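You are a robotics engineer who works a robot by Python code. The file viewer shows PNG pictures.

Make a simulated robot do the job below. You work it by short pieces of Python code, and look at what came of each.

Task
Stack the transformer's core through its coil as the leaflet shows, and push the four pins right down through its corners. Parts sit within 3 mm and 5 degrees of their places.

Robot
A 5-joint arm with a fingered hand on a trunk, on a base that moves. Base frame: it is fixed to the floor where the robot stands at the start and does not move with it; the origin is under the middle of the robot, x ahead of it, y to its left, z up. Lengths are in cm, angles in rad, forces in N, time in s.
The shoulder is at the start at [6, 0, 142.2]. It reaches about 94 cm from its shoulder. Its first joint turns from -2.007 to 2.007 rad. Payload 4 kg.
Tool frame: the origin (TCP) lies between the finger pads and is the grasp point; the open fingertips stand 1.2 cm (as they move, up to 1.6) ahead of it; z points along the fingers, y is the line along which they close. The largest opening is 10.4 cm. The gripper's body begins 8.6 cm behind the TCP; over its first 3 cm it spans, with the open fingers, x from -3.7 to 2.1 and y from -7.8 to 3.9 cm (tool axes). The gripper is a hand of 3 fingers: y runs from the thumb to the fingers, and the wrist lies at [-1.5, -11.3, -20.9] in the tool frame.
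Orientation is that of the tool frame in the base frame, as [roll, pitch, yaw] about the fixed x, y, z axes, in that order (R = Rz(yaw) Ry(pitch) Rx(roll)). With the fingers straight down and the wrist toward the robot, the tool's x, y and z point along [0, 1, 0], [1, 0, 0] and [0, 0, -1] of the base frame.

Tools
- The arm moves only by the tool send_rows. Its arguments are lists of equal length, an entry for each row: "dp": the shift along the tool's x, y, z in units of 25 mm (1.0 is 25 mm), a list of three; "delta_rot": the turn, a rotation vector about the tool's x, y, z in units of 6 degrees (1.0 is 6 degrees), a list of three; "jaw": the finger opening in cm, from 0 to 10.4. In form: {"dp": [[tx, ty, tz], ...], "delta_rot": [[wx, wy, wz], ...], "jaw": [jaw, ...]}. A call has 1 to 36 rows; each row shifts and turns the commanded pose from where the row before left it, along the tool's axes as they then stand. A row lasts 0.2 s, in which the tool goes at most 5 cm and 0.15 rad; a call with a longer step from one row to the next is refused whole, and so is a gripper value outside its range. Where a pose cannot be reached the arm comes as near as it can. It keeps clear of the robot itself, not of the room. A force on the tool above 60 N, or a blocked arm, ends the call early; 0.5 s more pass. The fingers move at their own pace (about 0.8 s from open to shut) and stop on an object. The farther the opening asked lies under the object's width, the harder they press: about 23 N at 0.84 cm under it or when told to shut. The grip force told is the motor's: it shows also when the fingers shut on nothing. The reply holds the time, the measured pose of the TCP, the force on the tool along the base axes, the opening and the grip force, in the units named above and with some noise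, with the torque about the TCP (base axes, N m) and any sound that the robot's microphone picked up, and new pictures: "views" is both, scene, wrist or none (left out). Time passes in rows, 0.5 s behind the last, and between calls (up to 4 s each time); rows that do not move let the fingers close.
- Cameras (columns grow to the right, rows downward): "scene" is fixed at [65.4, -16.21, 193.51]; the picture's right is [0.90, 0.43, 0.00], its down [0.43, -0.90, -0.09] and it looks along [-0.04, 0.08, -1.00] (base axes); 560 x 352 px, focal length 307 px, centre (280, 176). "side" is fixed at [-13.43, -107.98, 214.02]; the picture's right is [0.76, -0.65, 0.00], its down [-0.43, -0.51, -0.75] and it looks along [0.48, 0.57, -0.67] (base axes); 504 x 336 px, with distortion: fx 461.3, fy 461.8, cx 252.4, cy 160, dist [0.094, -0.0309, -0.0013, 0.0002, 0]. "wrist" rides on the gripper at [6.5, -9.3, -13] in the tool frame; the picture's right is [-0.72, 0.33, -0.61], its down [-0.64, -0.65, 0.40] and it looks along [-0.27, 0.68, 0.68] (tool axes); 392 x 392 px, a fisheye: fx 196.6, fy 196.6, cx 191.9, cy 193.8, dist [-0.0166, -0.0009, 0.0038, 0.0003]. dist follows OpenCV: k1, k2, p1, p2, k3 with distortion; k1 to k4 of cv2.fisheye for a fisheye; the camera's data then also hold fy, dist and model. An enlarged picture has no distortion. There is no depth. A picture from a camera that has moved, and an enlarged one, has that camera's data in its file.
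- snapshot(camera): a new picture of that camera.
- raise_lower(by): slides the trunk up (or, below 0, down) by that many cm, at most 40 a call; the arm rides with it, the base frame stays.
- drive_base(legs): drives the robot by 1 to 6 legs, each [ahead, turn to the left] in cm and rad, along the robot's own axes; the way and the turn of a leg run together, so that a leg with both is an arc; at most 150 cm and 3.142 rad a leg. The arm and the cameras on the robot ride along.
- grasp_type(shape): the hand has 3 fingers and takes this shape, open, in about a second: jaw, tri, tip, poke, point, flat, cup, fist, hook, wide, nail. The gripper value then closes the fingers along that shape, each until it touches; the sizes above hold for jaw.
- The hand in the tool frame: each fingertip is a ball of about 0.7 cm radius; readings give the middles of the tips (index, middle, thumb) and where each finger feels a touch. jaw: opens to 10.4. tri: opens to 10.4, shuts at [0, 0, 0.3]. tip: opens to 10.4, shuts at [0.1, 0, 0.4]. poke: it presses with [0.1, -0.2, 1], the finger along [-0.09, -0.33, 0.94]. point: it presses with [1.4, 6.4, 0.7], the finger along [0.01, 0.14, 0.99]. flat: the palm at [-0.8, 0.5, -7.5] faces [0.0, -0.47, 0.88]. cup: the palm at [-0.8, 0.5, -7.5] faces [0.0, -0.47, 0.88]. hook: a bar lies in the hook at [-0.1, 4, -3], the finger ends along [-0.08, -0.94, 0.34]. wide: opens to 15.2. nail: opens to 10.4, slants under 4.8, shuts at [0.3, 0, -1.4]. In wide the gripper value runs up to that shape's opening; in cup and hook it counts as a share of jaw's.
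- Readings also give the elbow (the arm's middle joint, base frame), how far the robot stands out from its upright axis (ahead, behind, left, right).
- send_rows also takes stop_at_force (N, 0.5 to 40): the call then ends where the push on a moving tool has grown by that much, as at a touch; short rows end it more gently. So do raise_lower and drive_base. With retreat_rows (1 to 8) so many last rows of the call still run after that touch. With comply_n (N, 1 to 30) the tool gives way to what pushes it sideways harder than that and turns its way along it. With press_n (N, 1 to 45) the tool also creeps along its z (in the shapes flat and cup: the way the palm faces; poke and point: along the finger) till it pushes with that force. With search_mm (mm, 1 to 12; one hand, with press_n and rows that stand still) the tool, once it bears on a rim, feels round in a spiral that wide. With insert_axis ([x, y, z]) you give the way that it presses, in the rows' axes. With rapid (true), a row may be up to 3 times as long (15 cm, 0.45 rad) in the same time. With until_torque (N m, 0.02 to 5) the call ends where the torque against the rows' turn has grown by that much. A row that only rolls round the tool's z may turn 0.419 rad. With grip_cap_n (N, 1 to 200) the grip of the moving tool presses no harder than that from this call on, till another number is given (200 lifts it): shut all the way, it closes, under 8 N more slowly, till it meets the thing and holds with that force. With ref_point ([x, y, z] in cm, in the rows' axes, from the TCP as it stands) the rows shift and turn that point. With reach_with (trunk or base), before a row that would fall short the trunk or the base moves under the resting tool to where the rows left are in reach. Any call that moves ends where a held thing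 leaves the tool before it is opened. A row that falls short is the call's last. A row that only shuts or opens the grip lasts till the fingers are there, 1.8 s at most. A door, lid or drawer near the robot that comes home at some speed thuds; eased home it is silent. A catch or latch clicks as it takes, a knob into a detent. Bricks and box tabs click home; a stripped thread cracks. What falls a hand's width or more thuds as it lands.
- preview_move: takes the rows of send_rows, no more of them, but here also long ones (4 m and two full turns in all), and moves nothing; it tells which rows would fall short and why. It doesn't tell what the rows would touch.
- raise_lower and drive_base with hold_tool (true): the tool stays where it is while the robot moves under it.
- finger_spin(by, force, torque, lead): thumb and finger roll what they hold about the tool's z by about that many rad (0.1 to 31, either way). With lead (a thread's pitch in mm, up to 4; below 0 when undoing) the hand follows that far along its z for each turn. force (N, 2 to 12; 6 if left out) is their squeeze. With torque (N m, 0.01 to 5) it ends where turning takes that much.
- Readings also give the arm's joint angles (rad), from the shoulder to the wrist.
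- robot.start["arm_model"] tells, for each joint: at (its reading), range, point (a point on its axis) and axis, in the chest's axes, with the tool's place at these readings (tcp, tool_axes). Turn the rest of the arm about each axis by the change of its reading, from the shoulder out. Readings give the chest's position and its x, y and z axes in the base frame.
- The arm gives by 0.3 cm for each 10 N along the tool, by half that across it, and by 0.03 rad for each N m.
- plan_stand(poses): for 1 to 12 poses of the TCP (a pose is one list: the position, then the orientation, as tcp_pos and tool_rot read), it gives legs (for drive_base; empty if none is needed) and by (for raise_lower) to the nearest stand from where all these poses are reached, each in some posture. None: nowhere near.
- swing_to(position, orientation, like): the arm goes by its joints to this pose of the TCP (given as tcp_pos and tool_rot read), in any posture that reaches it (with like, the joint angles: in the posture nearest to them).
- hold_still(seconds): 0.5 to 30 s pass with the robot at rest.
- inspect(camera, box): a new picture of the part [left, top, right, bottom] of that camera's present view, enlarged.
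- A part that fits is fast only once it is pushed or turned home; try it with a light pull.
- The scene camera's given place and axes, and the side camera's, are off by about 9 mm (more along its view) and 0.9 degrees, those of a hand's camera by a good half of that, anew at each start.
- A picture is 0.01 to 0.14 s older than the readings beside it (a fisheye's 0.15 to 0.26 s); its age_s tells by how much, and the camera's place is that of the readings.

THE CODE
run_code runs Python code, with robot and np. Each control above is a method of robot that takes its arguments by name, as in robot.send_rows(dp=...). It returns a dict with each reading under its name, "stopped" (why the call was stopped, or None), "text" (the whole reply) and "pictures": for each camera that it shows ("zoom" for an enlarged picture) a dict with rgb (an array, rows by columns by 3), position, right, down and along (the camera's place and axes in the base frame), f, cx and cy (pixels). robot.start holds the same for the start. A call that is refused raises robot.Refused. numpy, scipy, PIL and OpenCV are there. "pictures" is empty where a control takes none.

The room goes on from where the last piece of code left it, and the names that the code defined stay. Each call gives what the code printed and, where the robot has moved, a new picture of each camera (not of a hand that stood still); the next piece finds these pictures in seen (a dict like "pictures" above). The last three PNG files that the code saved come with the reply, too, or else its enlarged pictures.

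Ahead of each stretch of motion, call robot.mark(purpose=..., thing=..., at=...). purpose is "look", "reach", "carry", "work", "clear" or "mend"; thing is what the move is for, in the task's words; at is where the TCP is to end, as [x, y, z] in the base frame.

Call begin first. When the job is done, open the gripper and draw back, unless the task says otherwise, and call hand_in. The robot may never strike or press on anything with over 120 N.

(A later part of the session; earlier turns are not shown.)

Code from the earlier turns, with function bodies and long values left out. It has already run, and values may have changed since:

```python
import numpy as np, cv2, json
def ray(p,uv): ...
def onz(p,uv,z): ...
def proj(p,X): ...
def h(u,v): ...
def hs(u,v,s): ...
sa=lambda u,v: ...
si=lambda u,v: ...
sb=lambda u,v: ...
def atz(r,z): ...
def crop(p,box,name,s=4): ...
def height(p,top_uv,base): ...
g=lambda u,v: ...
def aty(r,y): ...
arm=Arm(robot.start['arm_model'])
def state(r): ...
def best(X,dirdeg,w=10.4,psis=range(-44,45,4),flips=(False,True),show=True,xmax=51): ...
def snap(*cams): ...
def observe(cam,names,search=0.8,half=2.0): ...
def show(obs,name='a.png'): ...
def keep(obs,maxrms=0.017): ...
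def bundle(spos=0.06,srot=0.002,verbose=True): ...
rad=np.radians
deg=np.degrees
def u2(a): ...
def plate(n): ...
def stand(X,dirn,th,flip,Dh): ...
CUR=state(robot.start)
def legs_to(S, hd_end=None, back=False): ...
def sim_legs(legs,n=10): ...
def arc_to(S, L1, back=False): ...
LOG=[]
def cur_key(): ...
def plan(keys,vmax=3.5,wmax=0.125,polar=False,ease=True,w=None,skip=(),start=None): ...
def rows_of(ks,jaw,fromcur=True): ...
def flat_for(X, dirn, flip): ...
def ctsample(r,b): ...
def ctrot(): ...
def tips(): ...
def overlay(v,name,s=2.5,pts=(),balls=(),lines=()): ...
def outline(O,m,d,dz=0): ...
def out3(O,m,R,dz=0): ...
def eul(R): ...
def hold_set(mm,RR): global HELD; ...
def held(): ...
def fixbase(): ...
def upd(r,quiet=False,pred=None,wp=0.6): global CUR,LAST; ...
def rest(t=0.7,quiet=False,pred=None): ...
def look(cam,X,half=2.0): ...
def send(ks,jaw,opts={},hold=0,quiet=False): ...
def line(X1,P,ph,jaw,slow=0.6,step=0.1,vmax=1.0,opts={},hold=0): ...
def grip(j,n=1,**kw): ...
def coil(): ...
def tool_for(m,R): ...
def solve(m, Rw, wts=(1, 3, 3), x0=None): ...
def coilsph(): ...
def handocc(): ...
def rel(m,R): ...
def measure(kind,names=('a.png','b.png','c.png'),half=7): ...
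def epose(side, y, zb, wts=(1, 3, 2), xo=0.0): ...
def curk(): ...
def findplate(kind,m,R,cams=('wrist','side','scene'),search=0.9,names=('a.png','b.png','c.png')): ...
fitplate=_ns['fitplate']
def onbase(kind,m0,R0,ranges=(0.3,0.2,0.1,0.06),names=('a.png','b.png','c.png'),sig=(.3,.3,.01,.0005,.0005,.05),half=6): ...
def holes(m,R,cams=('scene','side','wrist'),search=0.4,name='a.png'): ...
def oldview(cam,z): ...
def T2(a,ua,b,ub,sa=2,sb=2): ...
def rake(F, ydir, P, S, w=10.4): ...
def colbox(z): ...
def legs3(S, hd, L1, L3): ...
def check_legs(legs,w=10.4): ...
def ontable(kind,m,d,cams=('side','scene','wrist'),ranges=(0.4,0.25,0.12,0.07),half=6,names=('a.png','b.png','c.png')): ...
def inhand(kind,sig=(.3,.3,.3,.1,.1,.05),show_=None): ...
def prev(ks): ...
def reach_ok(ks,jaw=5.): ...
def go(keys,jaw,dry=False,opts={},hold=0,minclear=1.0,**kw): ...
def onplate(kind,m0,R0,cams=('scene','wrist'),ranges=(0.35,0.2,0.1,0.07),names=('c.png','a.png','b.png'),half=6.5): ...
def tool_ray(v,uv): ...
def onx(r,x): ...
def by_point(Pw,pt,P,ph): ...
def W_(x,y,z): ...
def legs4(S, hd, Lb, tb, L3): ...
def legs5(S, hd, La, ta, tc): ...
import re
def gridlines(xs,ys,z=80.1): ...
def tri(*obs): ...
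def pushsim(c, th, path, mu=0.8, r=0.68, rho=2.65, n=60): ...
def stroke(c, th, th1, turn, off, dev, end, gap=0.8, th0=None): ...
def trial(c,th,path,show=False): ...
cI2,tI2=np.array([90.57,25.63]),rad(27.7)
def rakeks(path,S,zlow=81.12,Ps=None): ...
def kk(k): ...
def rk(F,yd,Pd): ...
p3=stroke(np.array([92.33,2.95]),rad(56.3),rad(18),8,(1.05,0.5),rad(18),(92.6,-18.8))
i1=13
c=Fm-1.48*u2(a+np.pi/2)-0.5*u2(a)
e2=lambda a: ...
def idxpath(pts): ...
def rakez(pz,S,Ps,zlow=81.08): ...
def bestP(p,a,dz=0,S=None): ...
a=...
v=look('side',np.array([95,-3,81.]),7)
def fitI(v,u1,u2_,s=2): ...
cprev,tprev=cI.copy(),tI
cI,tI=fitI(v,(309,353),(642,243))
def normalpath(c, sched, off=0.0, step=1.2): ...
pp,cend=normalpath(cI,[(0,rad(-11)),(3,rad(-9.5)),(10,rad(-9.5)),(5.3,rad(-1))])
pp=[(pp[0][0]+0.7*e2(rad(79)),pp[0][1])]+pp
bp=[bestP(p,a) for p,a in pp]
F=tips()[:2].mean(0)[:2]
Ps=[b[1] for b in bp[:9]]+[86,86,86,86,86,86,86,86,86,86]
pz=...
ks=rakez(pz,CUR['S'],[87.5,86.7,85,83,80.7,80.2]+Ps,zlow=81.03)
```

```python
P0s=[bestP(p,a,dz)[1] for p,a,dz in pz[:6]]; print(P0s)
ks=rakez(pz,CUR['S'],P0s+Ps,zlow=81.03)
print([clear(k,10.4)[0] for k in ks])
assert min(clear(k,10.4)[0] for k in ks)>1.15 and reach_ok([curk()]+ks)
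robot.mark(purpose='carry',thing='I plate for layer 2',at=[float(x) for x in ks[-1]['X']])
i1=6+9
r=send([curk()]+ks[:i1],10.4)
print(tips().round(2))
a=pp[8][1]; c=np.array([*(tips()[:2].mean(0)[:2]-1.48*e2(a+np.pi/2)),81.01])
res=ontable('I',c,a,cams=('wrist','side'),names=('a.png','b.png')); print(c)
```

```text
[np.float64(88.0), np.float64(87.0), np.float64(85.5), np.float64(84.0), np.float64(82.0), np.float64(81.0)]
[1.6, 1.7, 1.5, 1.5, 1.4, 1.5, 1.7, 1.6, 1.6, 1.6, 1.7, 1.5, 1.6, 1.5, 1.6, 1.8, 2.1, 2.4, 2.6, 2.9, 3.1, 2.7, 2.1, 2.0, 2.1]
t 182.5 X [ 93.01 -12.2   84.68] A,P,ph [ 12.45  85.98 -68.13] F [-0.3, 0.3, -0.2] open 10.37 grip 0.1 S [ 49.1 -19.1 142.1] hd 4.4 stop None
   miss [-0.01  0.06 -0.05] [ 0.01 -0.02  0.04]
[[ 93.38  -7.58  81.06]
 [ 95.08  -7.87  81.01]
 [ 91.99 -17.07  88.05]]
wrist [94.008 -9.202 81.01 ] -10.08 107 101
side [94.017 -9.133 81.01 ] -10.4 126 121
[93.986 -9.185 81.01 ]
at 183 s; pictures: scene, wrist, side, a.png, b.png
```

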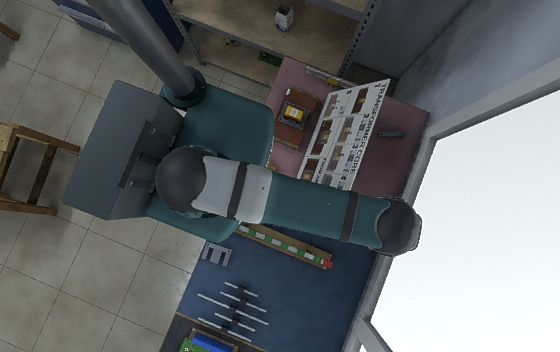

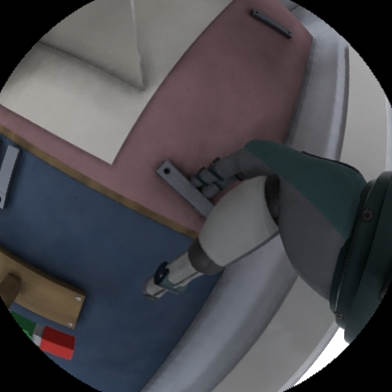

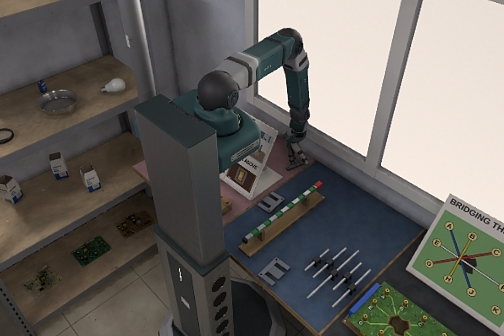

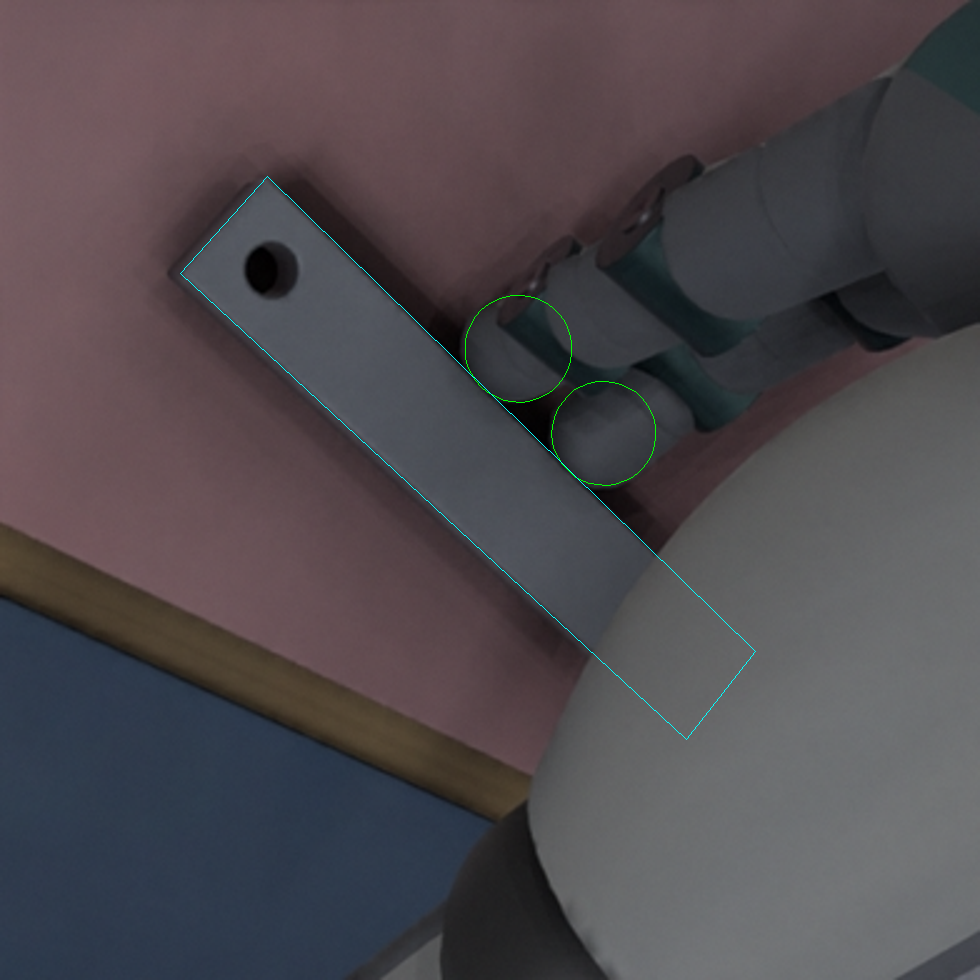

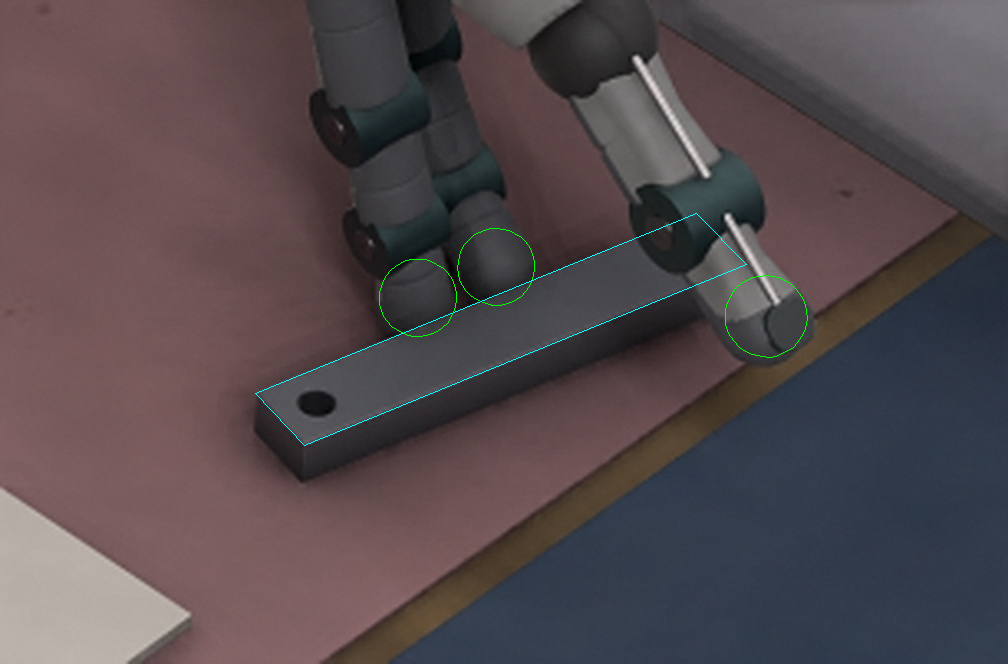

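```python
r=send([curk()]+ks[i1:],10.4,opts=dict(stop_at_force=4))
print(tips().round(2))
a=np.arctan2(CUR['R'][1,0],CUR['R'][0,0])-np.pi; c=np.array([*(tips()[:2].mean(0)[:2]-1.48*e2(a+np.pi/2)),81.01])
res=ontable('I',c,a,cams=('wrist','side'),names=('a.png','b.png')); print(c,deg(a))
```

```text
t 187.3 X [ 92.02 -22.97  84.81] A,P,ph [ -0.55  86.   -89.53] F [1.1, 0.4, 0.2] open 10.1 grip 0.0 S [ 49.1 -19.1 142.1] hd 4.4 stop None
   miss [-0.08  0.05  0.03] [-0.    0.   -0.02]
[[ 91.75 -18.44  81.14]
 [ 93.46 -18.48  81.04]
 [ 91.7  -27.85  88.31]]
wrist [ 92.504 -19.946  81.01 ] -3.08 108 102
side [ 92.485 -19.937  81.01 ] -3.33 154 152
[ 92.576 -19.939  81.01 ] -1.0234426346573053
at 187 s; pictures: scene, wrist, side, a.png, b.png
```

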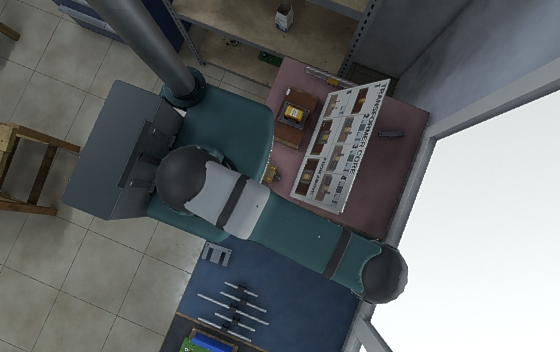

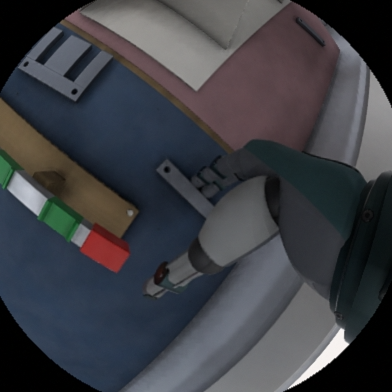

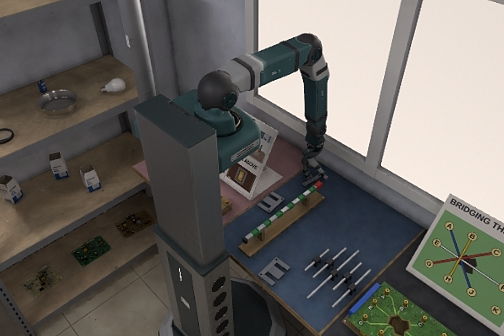

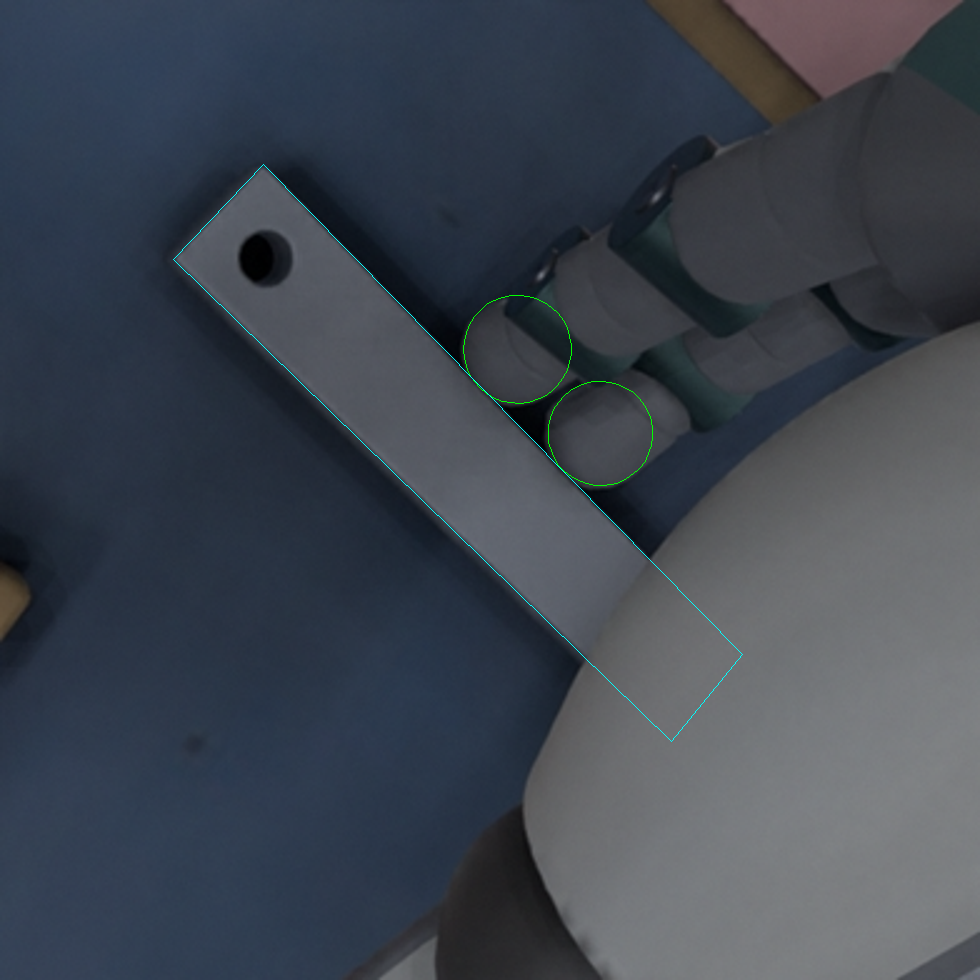

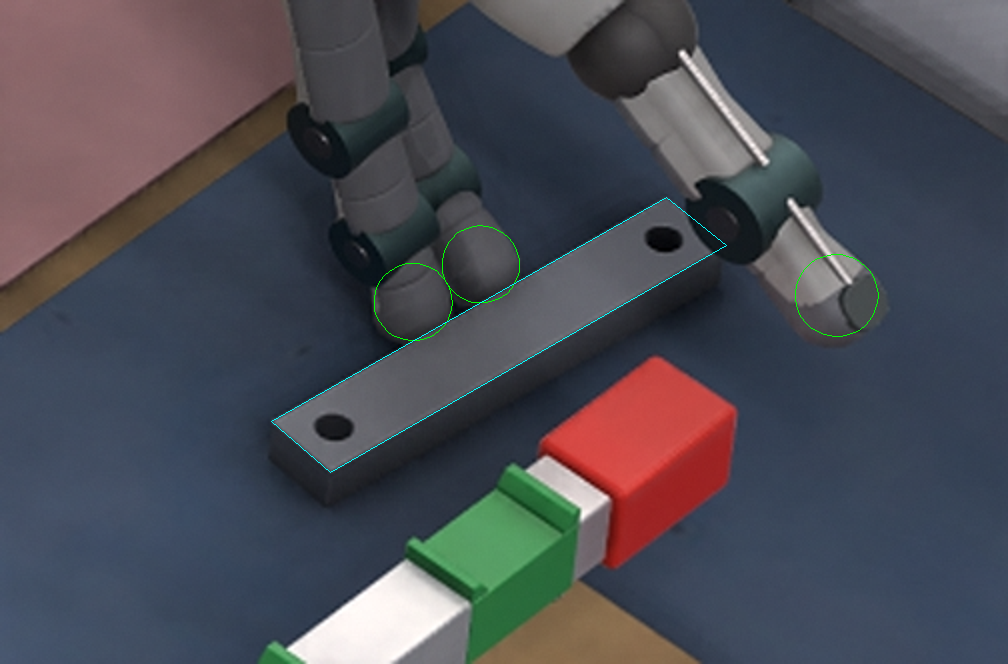

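```python
I3pose=res['side']
res2=ontable('I',np.array([*cI2,81.01]),tI2,cams=('scene',),names=('a.png',)); cI2=res2['scene'][0][:2]; tI2=res2['scene'][1]
pp,cend=normalpath(cI2,[(0,rad(26)),(9,rad(2)),(3,rad(-3)),(17,rad(-3)),(6,rad(13)),(6.8,rad(14))],off=0.0,step=1.5); print(cend)
pp=[(pp[0][0]+0.7*e2(rad(116)),pp[0][1])]+pp
for mu,rho in ((0.22,3.6),(0.15,4.0)):
    for dx in (-0.25,0,0.25):
        o=pushsim(cI2+dx*e2(tI2),tI2,pp,mu=mu,rho=rho); print(o[-1,2:4].round(2),deg(o[-1,4]).round(1),end=' ')
bp=[bestP(p,a) for p,a in pp]; print([(p.round(1).tolist(),b[0],float(b[1]),b[2][0]) for (p,a),b in zip(pp,bp)])
```

```text
scene [90.538 25.653 81.01 ] 27.73 158 158
[ 93.893 -15.565]
[ 93.76 -15.6 ] 14.0 [ 94.01 -15.54] 14.0 [ 94.25 -15.48] 14.0 [ 93.76 -15.6 ] 14.0 [ 94.01 -15.54] 14.0 [ 94.31 -15.46] 14.0 [([89.6, 27.6], 3.2, 86.0, 'f'), ([89.9, 27.0], 3.2, 85.0, 'l'), ([90.6, 25.7], 3.0, 84.0, 'l'), ([91.2, 24.3], 2.8, 83.5, 'f'), ([91.7, 22.9], 2.6, 83.0, 'f'), ([92.1, 21.4], 2.5, 82.5, 'l'), ([92.4, 20.0], 2.3, 83.0, 'f'), ([92.6, 18.5], 2.1, 83.5, 'f'), ([92.7, 17.0], 2.0, 84.0, 'f'), ([92.8, 15.5], 1.9, 84.5, 'l'), ([92.7, 14.0], 1.8, 85.0, 'l'), ([92.6, 12.6], 1.8, 85.5, 'l'), ([92.5, 11.2], 1.7, 86.0, 'l'), ([92.5, 9.8], 1.7, 86.5, 'l'), ([92.4, 8.4], 1.6, 87.5, 'f'), ([92.3, 7.0], 1.6, 87.5, 'l'), ([92.2, 5.6], 1.6, 88.0, 'l'), ([92.2, 4.1], 1.5, 88.5, 'l'), ([92.1, 2.7], 1.5, 89.0, 'l'), ([92.0, 1.3], 1.5, 89.5, 'f'), ([91.9, -0.1], 1.4, 90.0, 'f'), ([91.9, -1.5], 1.3, 90.0, 'l'), ([91.7, -3.0], 1.4, 90.0, 'l'), ([91.7, -4.5], 1.6, 90.0, 'l'), ([91.8, -6.0], 2.0, 89.5, 'f'), ([92.0, -7.5], 3.0, 87.0, 'l'), ([92.3, -8.8], 3.7, 85.0, 'f'), ([92.6, -10.2], 4.3, 83.0, 'f'), ([92.9, -11.5], 4.3, 82.0, 'f'), ([93.2, -12.8], 4.4, 81.0, 'f'), ([93.5, -14.1], 4.6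, 79.5, 'f')]
at 187 s; pictures: a.png
```

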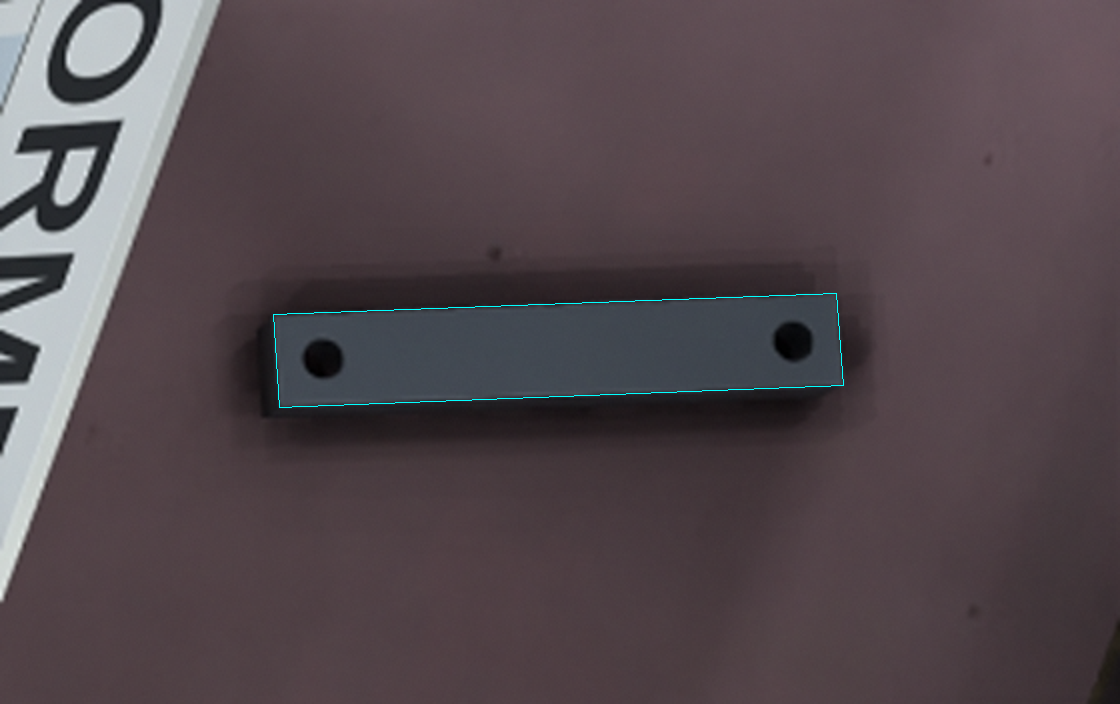

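```python
F=tips()[:2].mean(0)[:2]
way=[(F+[0,0.3],1,0.5),(F+[0,2.5],5,1.3),((92.6,-13),9,1.7),((92.6,-10),12,1.9),((92.6,-7),13,2),((92.6,-4),13,2),((92.6,-1),13,2),((92.5,2),13,2),((92.4,5),14,2),((92.3,8),15,2),((92.1,11),16,2),((91.9,14),18,2),((91.6,17),20,2),((91.2,20),22,2),((90.7,23),24,2),((90.1,25.8),25,1.8),(pp[0][0]+[0.1,-0.2],26,1.3),(pp[0][0],26,0.4)]
way=[(np.array(p,float),rad(a),dz) for p,a,dz in way]
Pw=[bestP(*w)[1] for w in way]; print(Pw)
Pw=[85.5,84.8,84.3,84.2,84.5,85,85,85,85,84.7,84.2,83.7,83.2,82.7,82.2,82,82,82]
kw_=rakez(way,CUR['S'],Pw,zlow=81.03)
print([(clear(k,10.4)[0],round(float(k['D']),1)) for k in kw_],reach_ok([curk()]+kw_))
```

```text
[np.float64(87.5), np.float64(85.0), np.float64(82.0), np.float64(83.5), np.float64(87.0), np.float64(87.5), np.float64(87.0), np.float64(86.5), np.float64(86.0), np.float64(85.5), np.float64(85.0), np.float64(84.5), np.float64(84.5), np.float64(84.5), np.float64(85.0), np.float64(85.5), np.float64(86.0), np.float64(86.0)]
[(2.5, 54.1), (3.8, 53.4), (4.0, 53.3), (3.9, 53.5), (2.0, 54.1), (1.2, 55.0), (1.5, 55.8), (1.6, 56.7), (1.9, 57.7), (2.1, 58.8), (2.2, 59.8), (2.3, 61.0), (2.4, 62.2), (2.4, 63.4), (2.3, 64.7), (2.1, 66.1), (2.1, 67.2), (2.3, 67.7)] True
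at 187 s; pictures: scene, wrist, side
```

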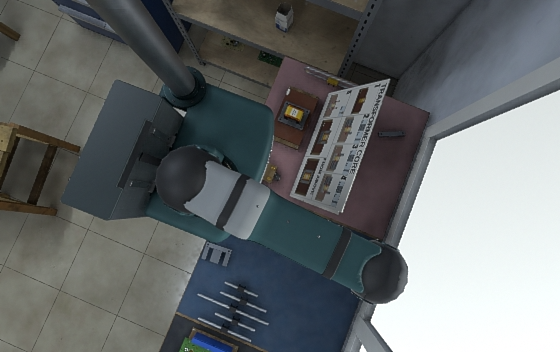

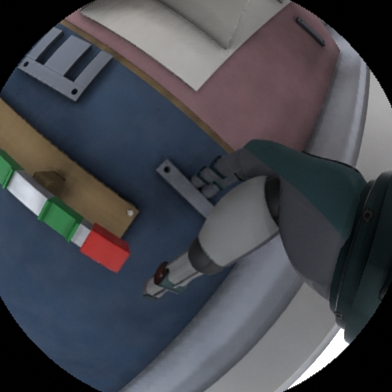

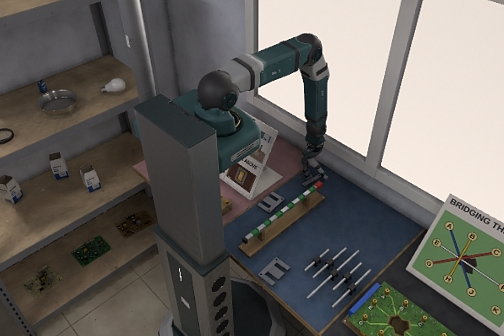

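```python
Pw=[86,85.6,85.4,85.7,86.3,86.8,86.8,86.5,86,85.5,85,84.5,84.2,83.8,83.4,83,82.8,82.7]
kw_=rakez(way,CUR['S'],Pw,zlow=81.03)
print([clear(k,10.4)[0] for k in kw_]); assert min(clear(k,10.4)[0] for k in kw_)>1.5 and reach_ok([curk()]+kw_)
robot.mark(purpose='reach',thing='I plate for layer 3',at=[float(x) for x in kw_[-1]['X']])
r=send([curk()]+kw_,10.4)
print(tips().round(2))
res2=ontable('I',np.array([*cI2,81.01]),tI2,cams=('wrist',),names=('a.png',))
```

```text
[2.6, 3.6, 3.5, 3.1, 2.3, 1.7, 1.9, 2.0, 2.1, 2.2, 2.3, 2.5, 2.6, 2.7, 2.7, 2.4, 2.3, 2.4]
t 191.5 X [91.04 23.16 85.  ] A,P,ph [ 47.75  82.7  -68.44] F [0.4, 0.4, 0.4] open 10.1 grip 0.1 S [ 49.  -19.1 142.1] hd 4.4 stop None
   miss [ 0.05  0.08 -0.03] [0.   0.   0.03]
[[88.72 27.29 81.44]
 [90.34 28.03 81.51]
 [92.92 18.46 88.25]]
wrist [90.548 25.608 81.01 ] 27.34 112 96
at 192 s; pictures: scene, wrist, side, a.png
```

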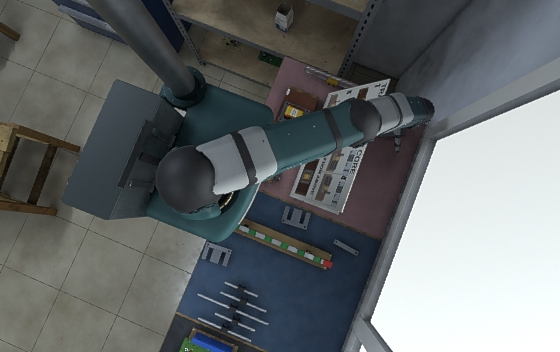

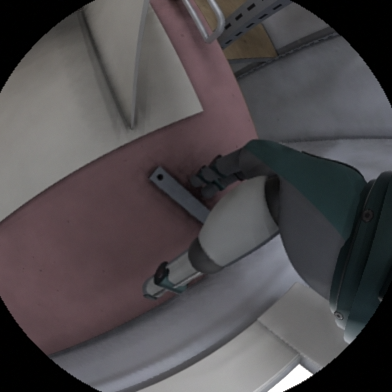

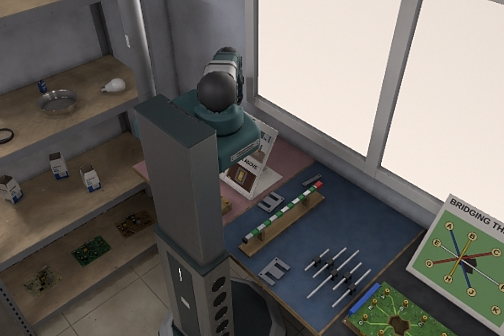

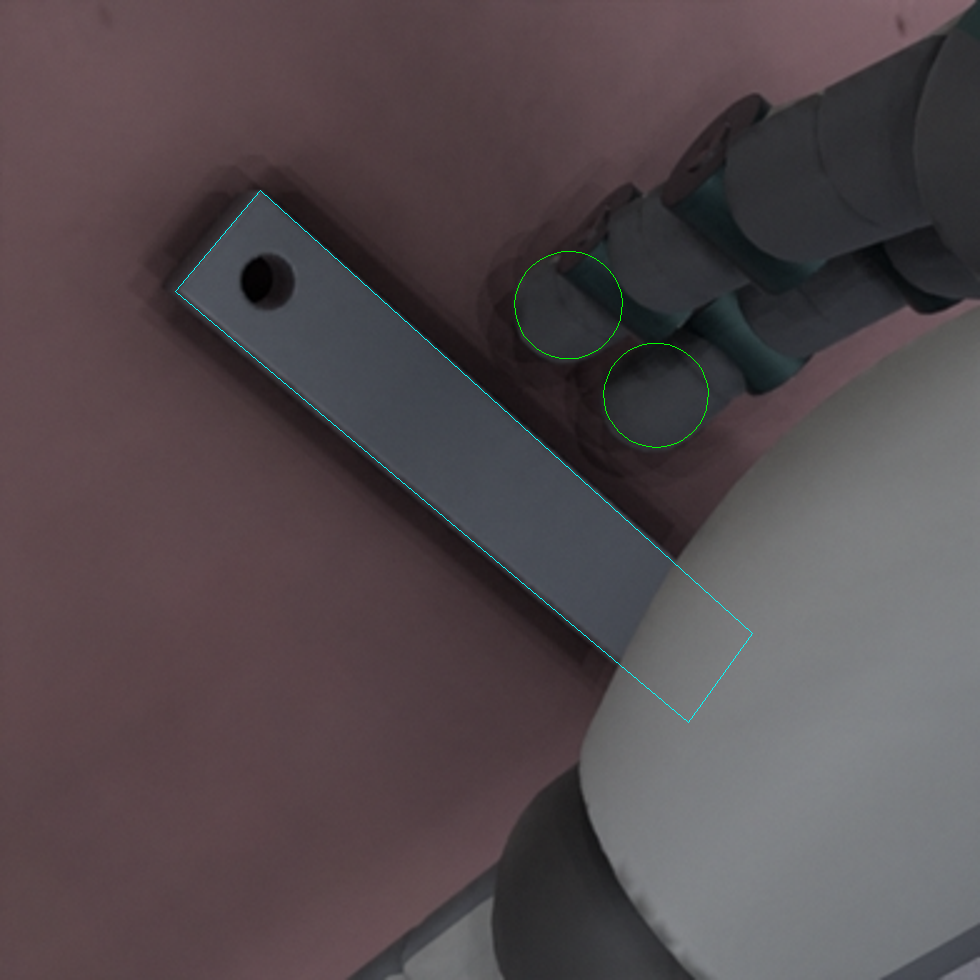

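```python
cI2=res2['wrist'][0][:2]
pp,cend=normalpath(cI2,[(0,rad(27)),(9,rad(3)),(3,rad(-3)),(17.5,rad(-3)),(5.5,rad(14)),(6.8,rad(15))],off=0.2,step=1.5); print(cend)
pp=[(pp[0][0]+0.6*e2(rad(116)),pp[0][1])]+pp
Ps=[bestP(p,a)[1] for p,a in pp]; Ps[:5]=[82.7,82.7,82.7,82.7,82.7]; Ps=np.array(Ps); Ps[-7:]=[89,88,87,86,85.3,85,85]; Ps=np.convolve(np.r_[Ps[0],Ps,Ps[-1]],[.25,.5,.25],'valid')
k2=rakeks(pp,CUR['S'],81.03,Ps); print([clear(k,10.4)[0] for k in k2]); assert min(clear(k,10.4)[0] for k in k2)>1.15 and reach_ok([curk()]+k2)
robot.mark(purpose='carry',thing='I plate for layer 3',at=[float(x) for x in k2[-1]['X']])
i1=13
r=send([curk()]+k2[:i1],10.4)
def raked(cams=('wrist','side')):
    a=np.arctan2(CUR['R'][1,0],CUR['R'][0,0])-np.pi; a=wrap(a); c=np.array([*(tips()[:2].mean(0)[:2]-1.48*e2(a+np.pi/2)),81.01]); print(tips().round(2),c.round(2),deg(a).round(1))
    return ontable('I',c,a,cams=cams,names=('a.png','b.png'))
res2=raked(('wrist',))
```

```text
[ 94.173 -15.538]
[2.8, 3.0, 3.1, 2.8, 2.6, 2.5, 2.4, 2.3, 2.1, 2.0, 1.9, 1.9, 1.8, 1.8, 1.7, 1.6, 1.6, 1.5, 1.5, 1.6, 1.5, 1.4, 1.5, 1.7, 1.9, 2.2, 2.4, 2.6, 2.6, 2.5, 2.3]
t 194.6 X [92.19  6.42 84.56] A,P,ph [ 32.74  85.11 -54.39] F [0.2, 0.2, -1.3] open 10.19 grip 0.1 S [ 49.1 -19.1 142.1] hd 4.4 stop None
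   miss [ 0.04 -0.12 -0.1 ] [ 0.01 -0.01  0.03]
[[92.09 11.22 80.98]
 [93.77 11.04 81.01]
 [91.71  1.38 87.81]] [92.85  9.65 81.01] -3.0
wrist [92.62   9.612 81.01 ] -4.57 107 98
at 195 s; pictures: scene, wrist, side, a.png
```

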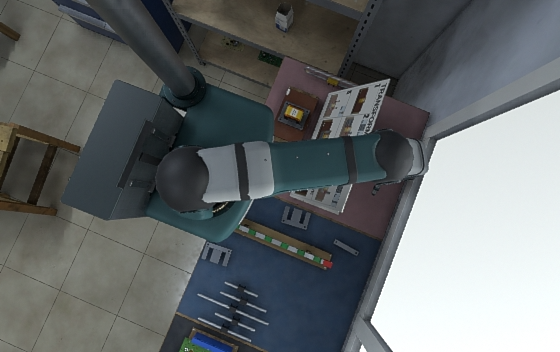

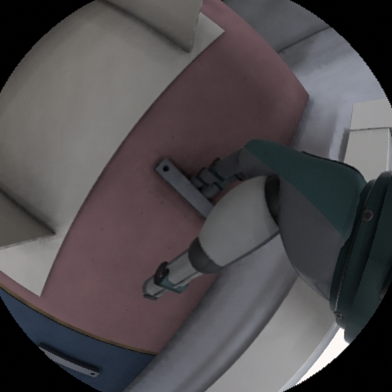

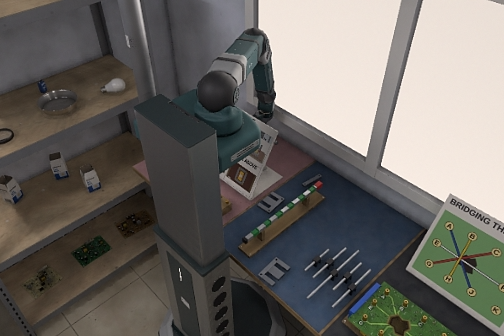

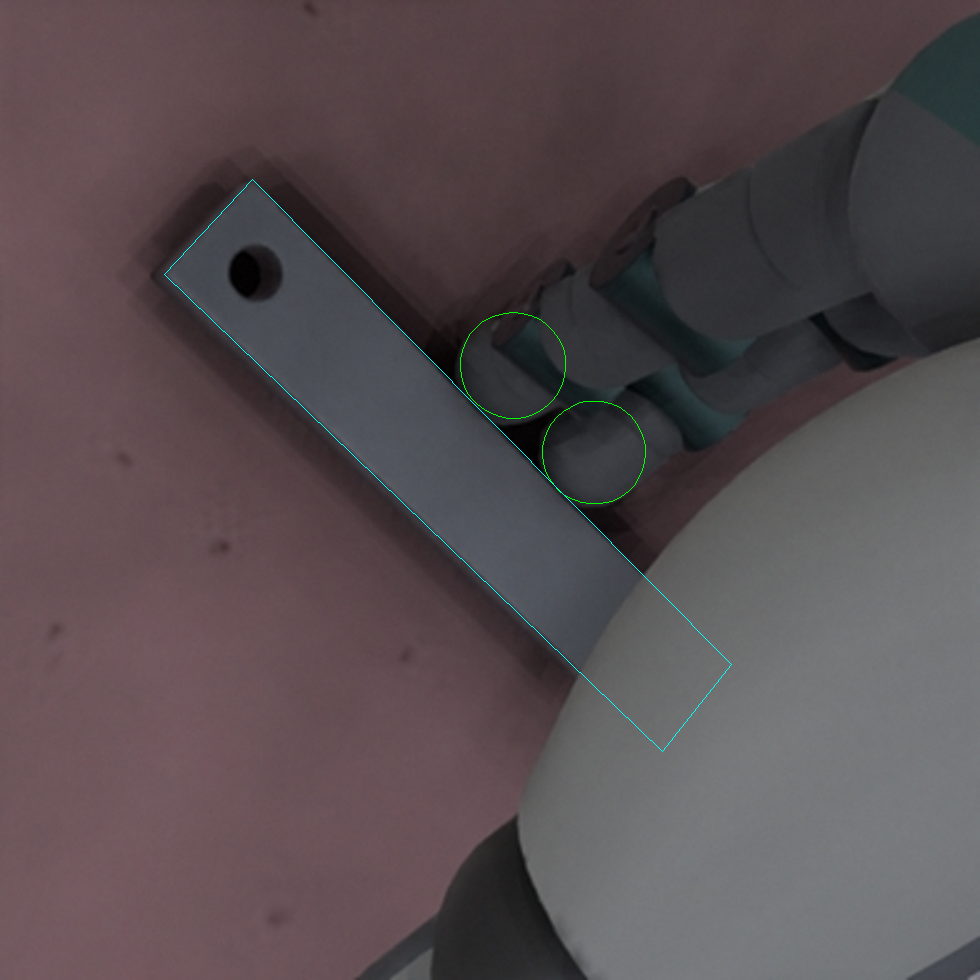

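```python
c=res2['wrist'][0][:2].copy(); t=rad(-3); pp=[]
for L,t1,dv in ((10.5,-3,0),(7.5,14,-4),(7.2,15,-6)):
    n=int(np.ceil(L/1.5)); t0=t; t1=rad(t1)
    for i in range(n):
        c=c+L/n*e2(t0+(t1-t0)*(i+.5)/n-np.pi/2+rad(dv)); t=t0+(t1-t0)*(i+1)/n; pp.append((c+1.48*e2(t+np.pi/2)+0.15*e2(t),t))
print(c)
F=tips()[:2].mean(0)[:2]
for mu,rho in ((0.22,3.6),(0.15,4.0)):
    o=pushsim(res2['wrist'][0],rad(-3),[(F,rad(-3))]+pp,mu=mu,rho=rho); print(o[-1,2:4].round(2),deg(o[-1,4]).round(1))
Ps=np.array([bestP(p,a)[1] for p,a in pp]); Ps[-6:]=[88,87,86.3,85.6,85,85]; Ps=np.convolve(np.r_[85.1,Ps,Ps[-1]],[.25,.5,.25],'valid')
k2=rakeks(pp,CUR['S'],81.05,Ps); print([clear(k,10.4)[0] for k in k2]); assert min(clear(k,10.4)[0] for k in k2)>1.15 and reach_ok([curk()]+k2)
r=send([curk()]+k2[:12],10.4)
res2=raked()
```

```text
[ 93.331 -15.466]
[ 93.05 -15.54] 15.0
[ 93.05 -15.54] 15.0
[1.8, 1.7, 1.7, 1.6, 1.6, 1.5, 1.5, 1.6, 1.7, 1.8, 2.1, 2.4, 2.7, 3.0, 3.2, 3.3, 3.2]
t 197.5 X [ 92.79 -11.31  84.85] A,P,ph [ 14.52  87.97 -89.49] F [0.5, 0.3, -0.2] open 10.19 grip 0.0 S [ 49.  -19.1 142.1] hd 4.4 stop None
   miss [0.06 0.02 0.12] [ 0.01 -0.03  0.01]
[[ 91.22  -6.96  81.06]
 [ 92.89  -6.63  81.03]
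 [ 93.86 -16.08  88.35]] [92.41 -8.23 81.01] 14.0
wrist [92.169 -8.359 81.01 ] 11.8 109 100
side [92.139 -8.425 81.01 ] 12.51 158 158
at 198 s; pictures: scene, wrist, side, a.png, b.png
```

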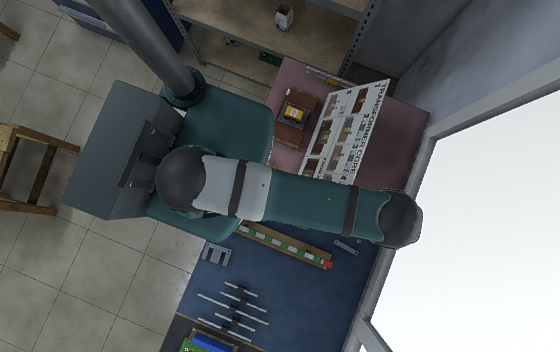

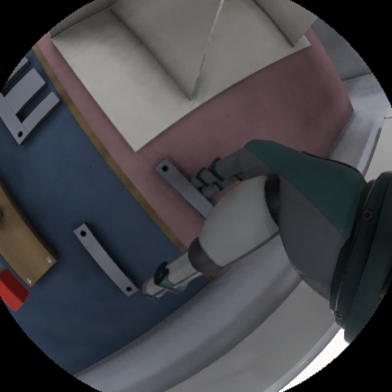

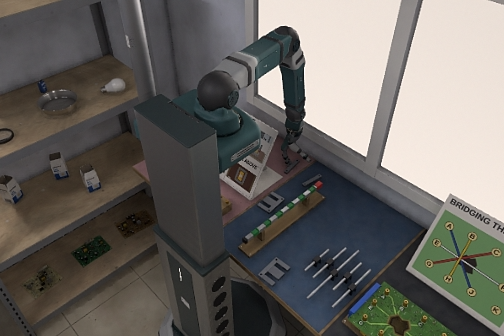

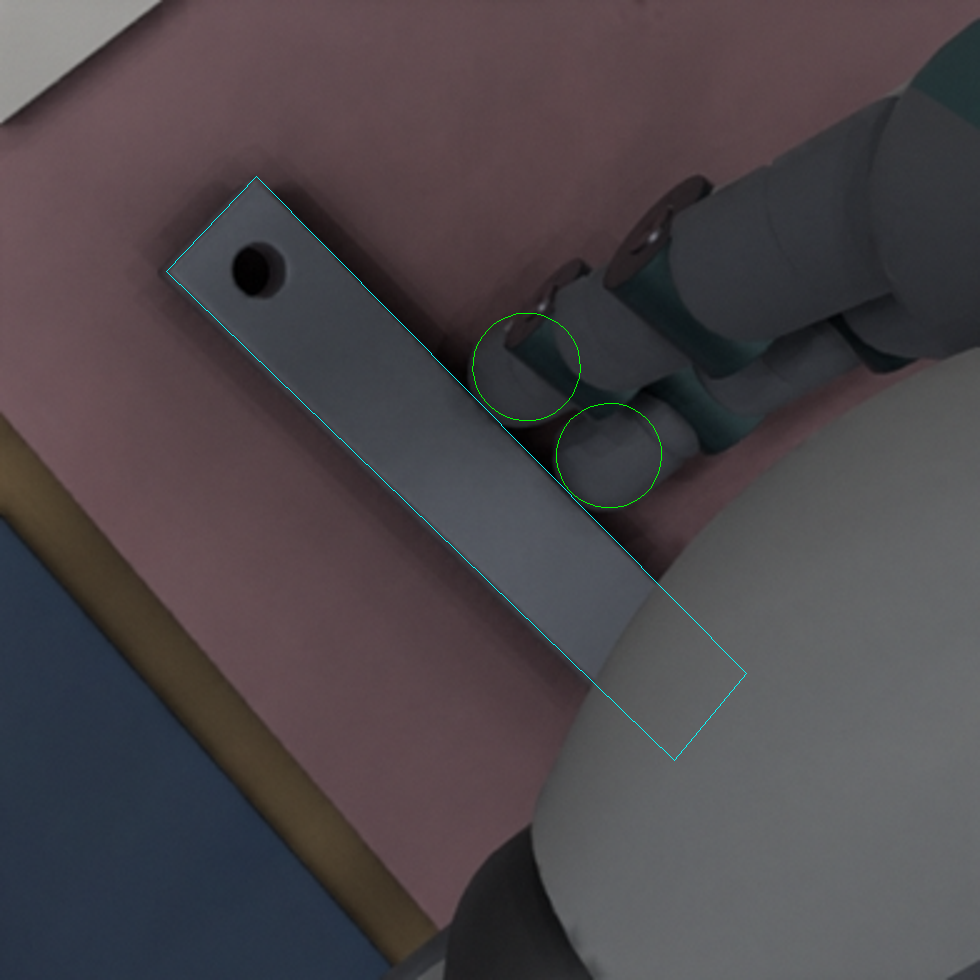

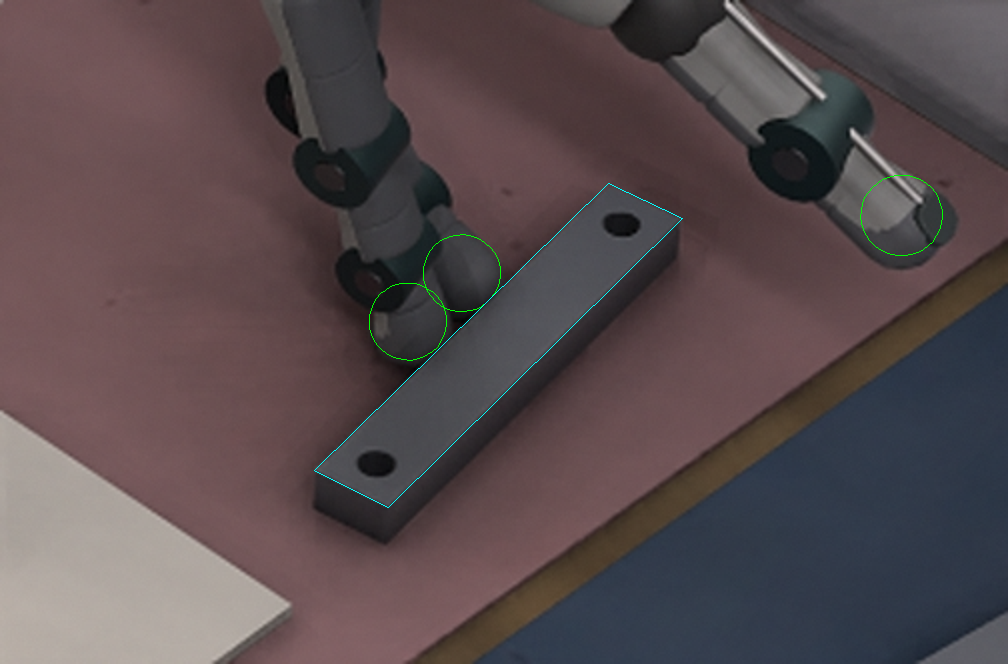

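```python
r=send([curk()]+k2[12:],10.4,opts=dict(stop_at_force=4))
res2=raked(); I2pose=res2['side']
```

```text
t 200.8 X [ 93.69 -18.42  84.9 ] A,P,ph [  5.64  85.05 -99.28] F [0.3, 0.5, -0.7] open 10.19 grip 0.0 S [ 49.1 -19.1 142.1] hd 4.4 stop None
   miss [ 0.02  0.   -0.01] [ 0.    0.05 -0.05]
[[ 92.26 -14.1   81.02]
 [ 93.91 -13.75  81.08]
 [ 94.65 -23.17  88.46]] [ 93.47 -15.35  81.01] 14.9
wrist [ 93.24  -15.477  81.01 ] 13.0 109 102
side [ 93.312 -15.399  81.01 ] 12.87 158 157
at 201 s; pictures: scene, wrist, side, a.png, b.png
```

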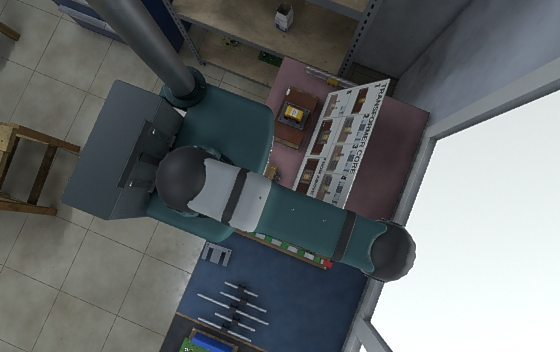

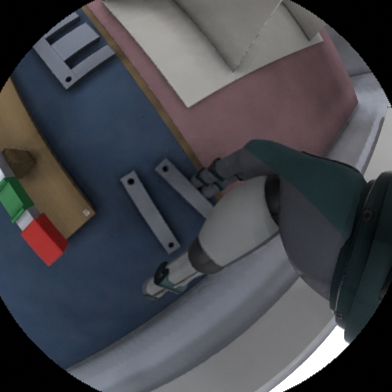

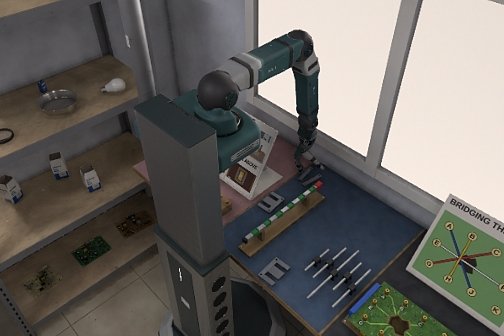

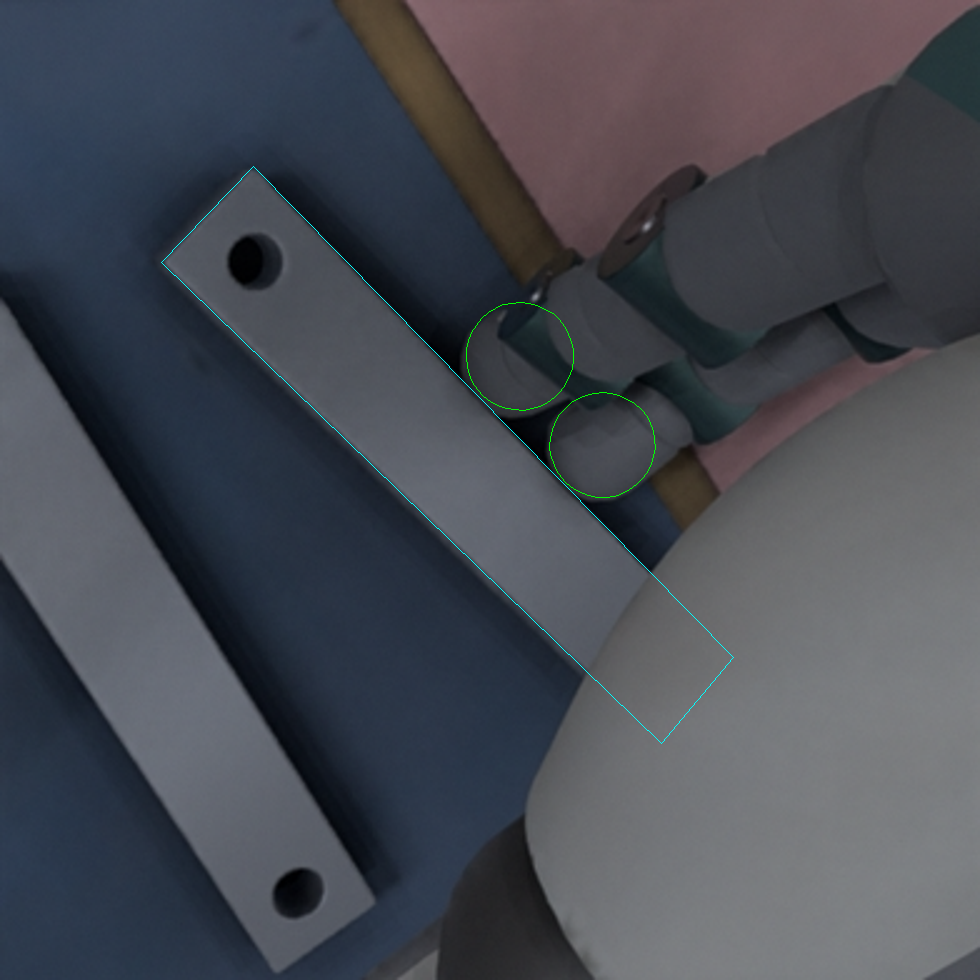

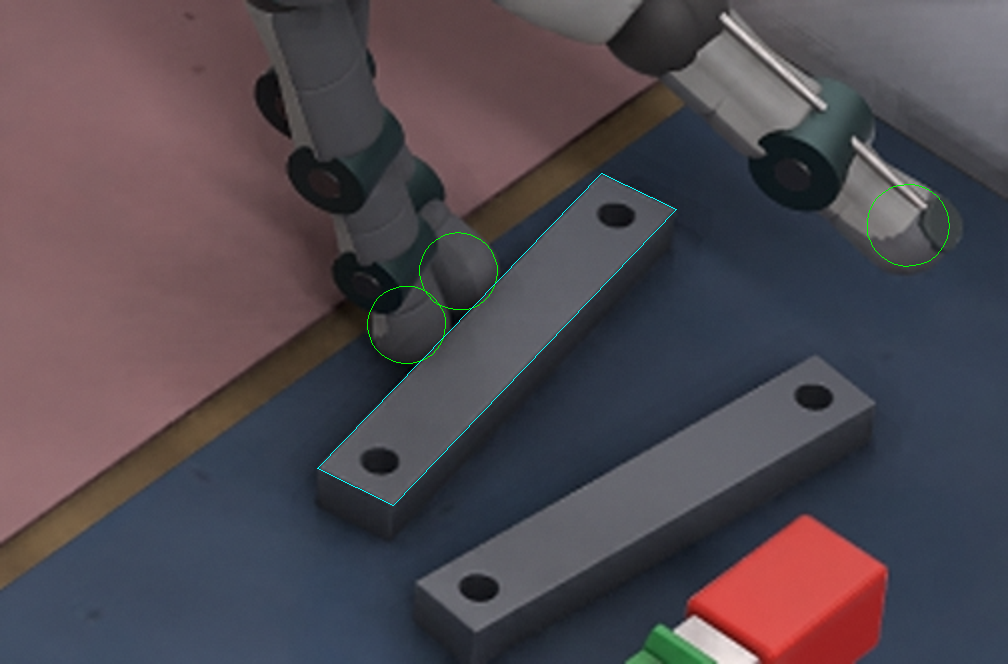

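```python
print([ (re.search(r'stands out: (.*)',t).group(1),re.search(r'joint angles: \[([^,]*)',t).group(1)) for t in LOG if 'stands out' in t and abs(float(re.search(r'joint angles: \[([^,]*)',t).group(1)))>1.0][:8])
snap('scene','side')
res1=ontable('E',np.array([71.85,-20.40,81.01]),rad(8.9),cams=('side','wrist'),names=('a.png',None))
m1,d1=res1['side']; g1=m1+2.13*u2(d1+np.pi/2); print(g1)
for d in (66,70,72):
    S1=g1-d*u2(d1-rad(2)+1.45/d); print(d,S1.round(1),[round(float(arm.ik(g1+[0,0,.3],rad(52),rad(-2.5),np.array([*S1[:2],z]),rad(93))['D']),1) for z in (142,132,127,122)])
```

```text
[('[28.6, 28.6, 54.5, 32.6]', '-1.534'), ('[28.6, 28.6, 54.5, 32.6]', '-1.534'), ('[28.6, 28.6, 54.7, 32.6]', '-1.536'), ('[28.6, 28.6, 54.7, 32.6]', '-1.536'), ('[28.6, 28.6, 55.1, 32.6]', '-1.536'), ('[28.6, 28.6, 50.0, 32.6]', '-1.501'), ('[28.6, 28.6, 50.0, 32.6]', '-1.501'), ('[28.6, 28.6, 52.8, 32.6]', '-1.518')]
side [ 71.841 -20.382  81.01 ] 9.0 259 259
wrist [ 71.826 -20.671  81.008] 9.15 259 248
[ 71.508 -18.279  81.01 ]
66 [  6.2 -27.8  81. ] [67.4, 62.0, 59.8, 57.9]
70 [  2.2 -28.2  81. ] [70.7, 65.6, 63.4, 61.6]
72 [  0.2 -28.5  81. ] [72.3, 67.3, 65.3, 63.5]
at 201 s; pictures: a.png
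```

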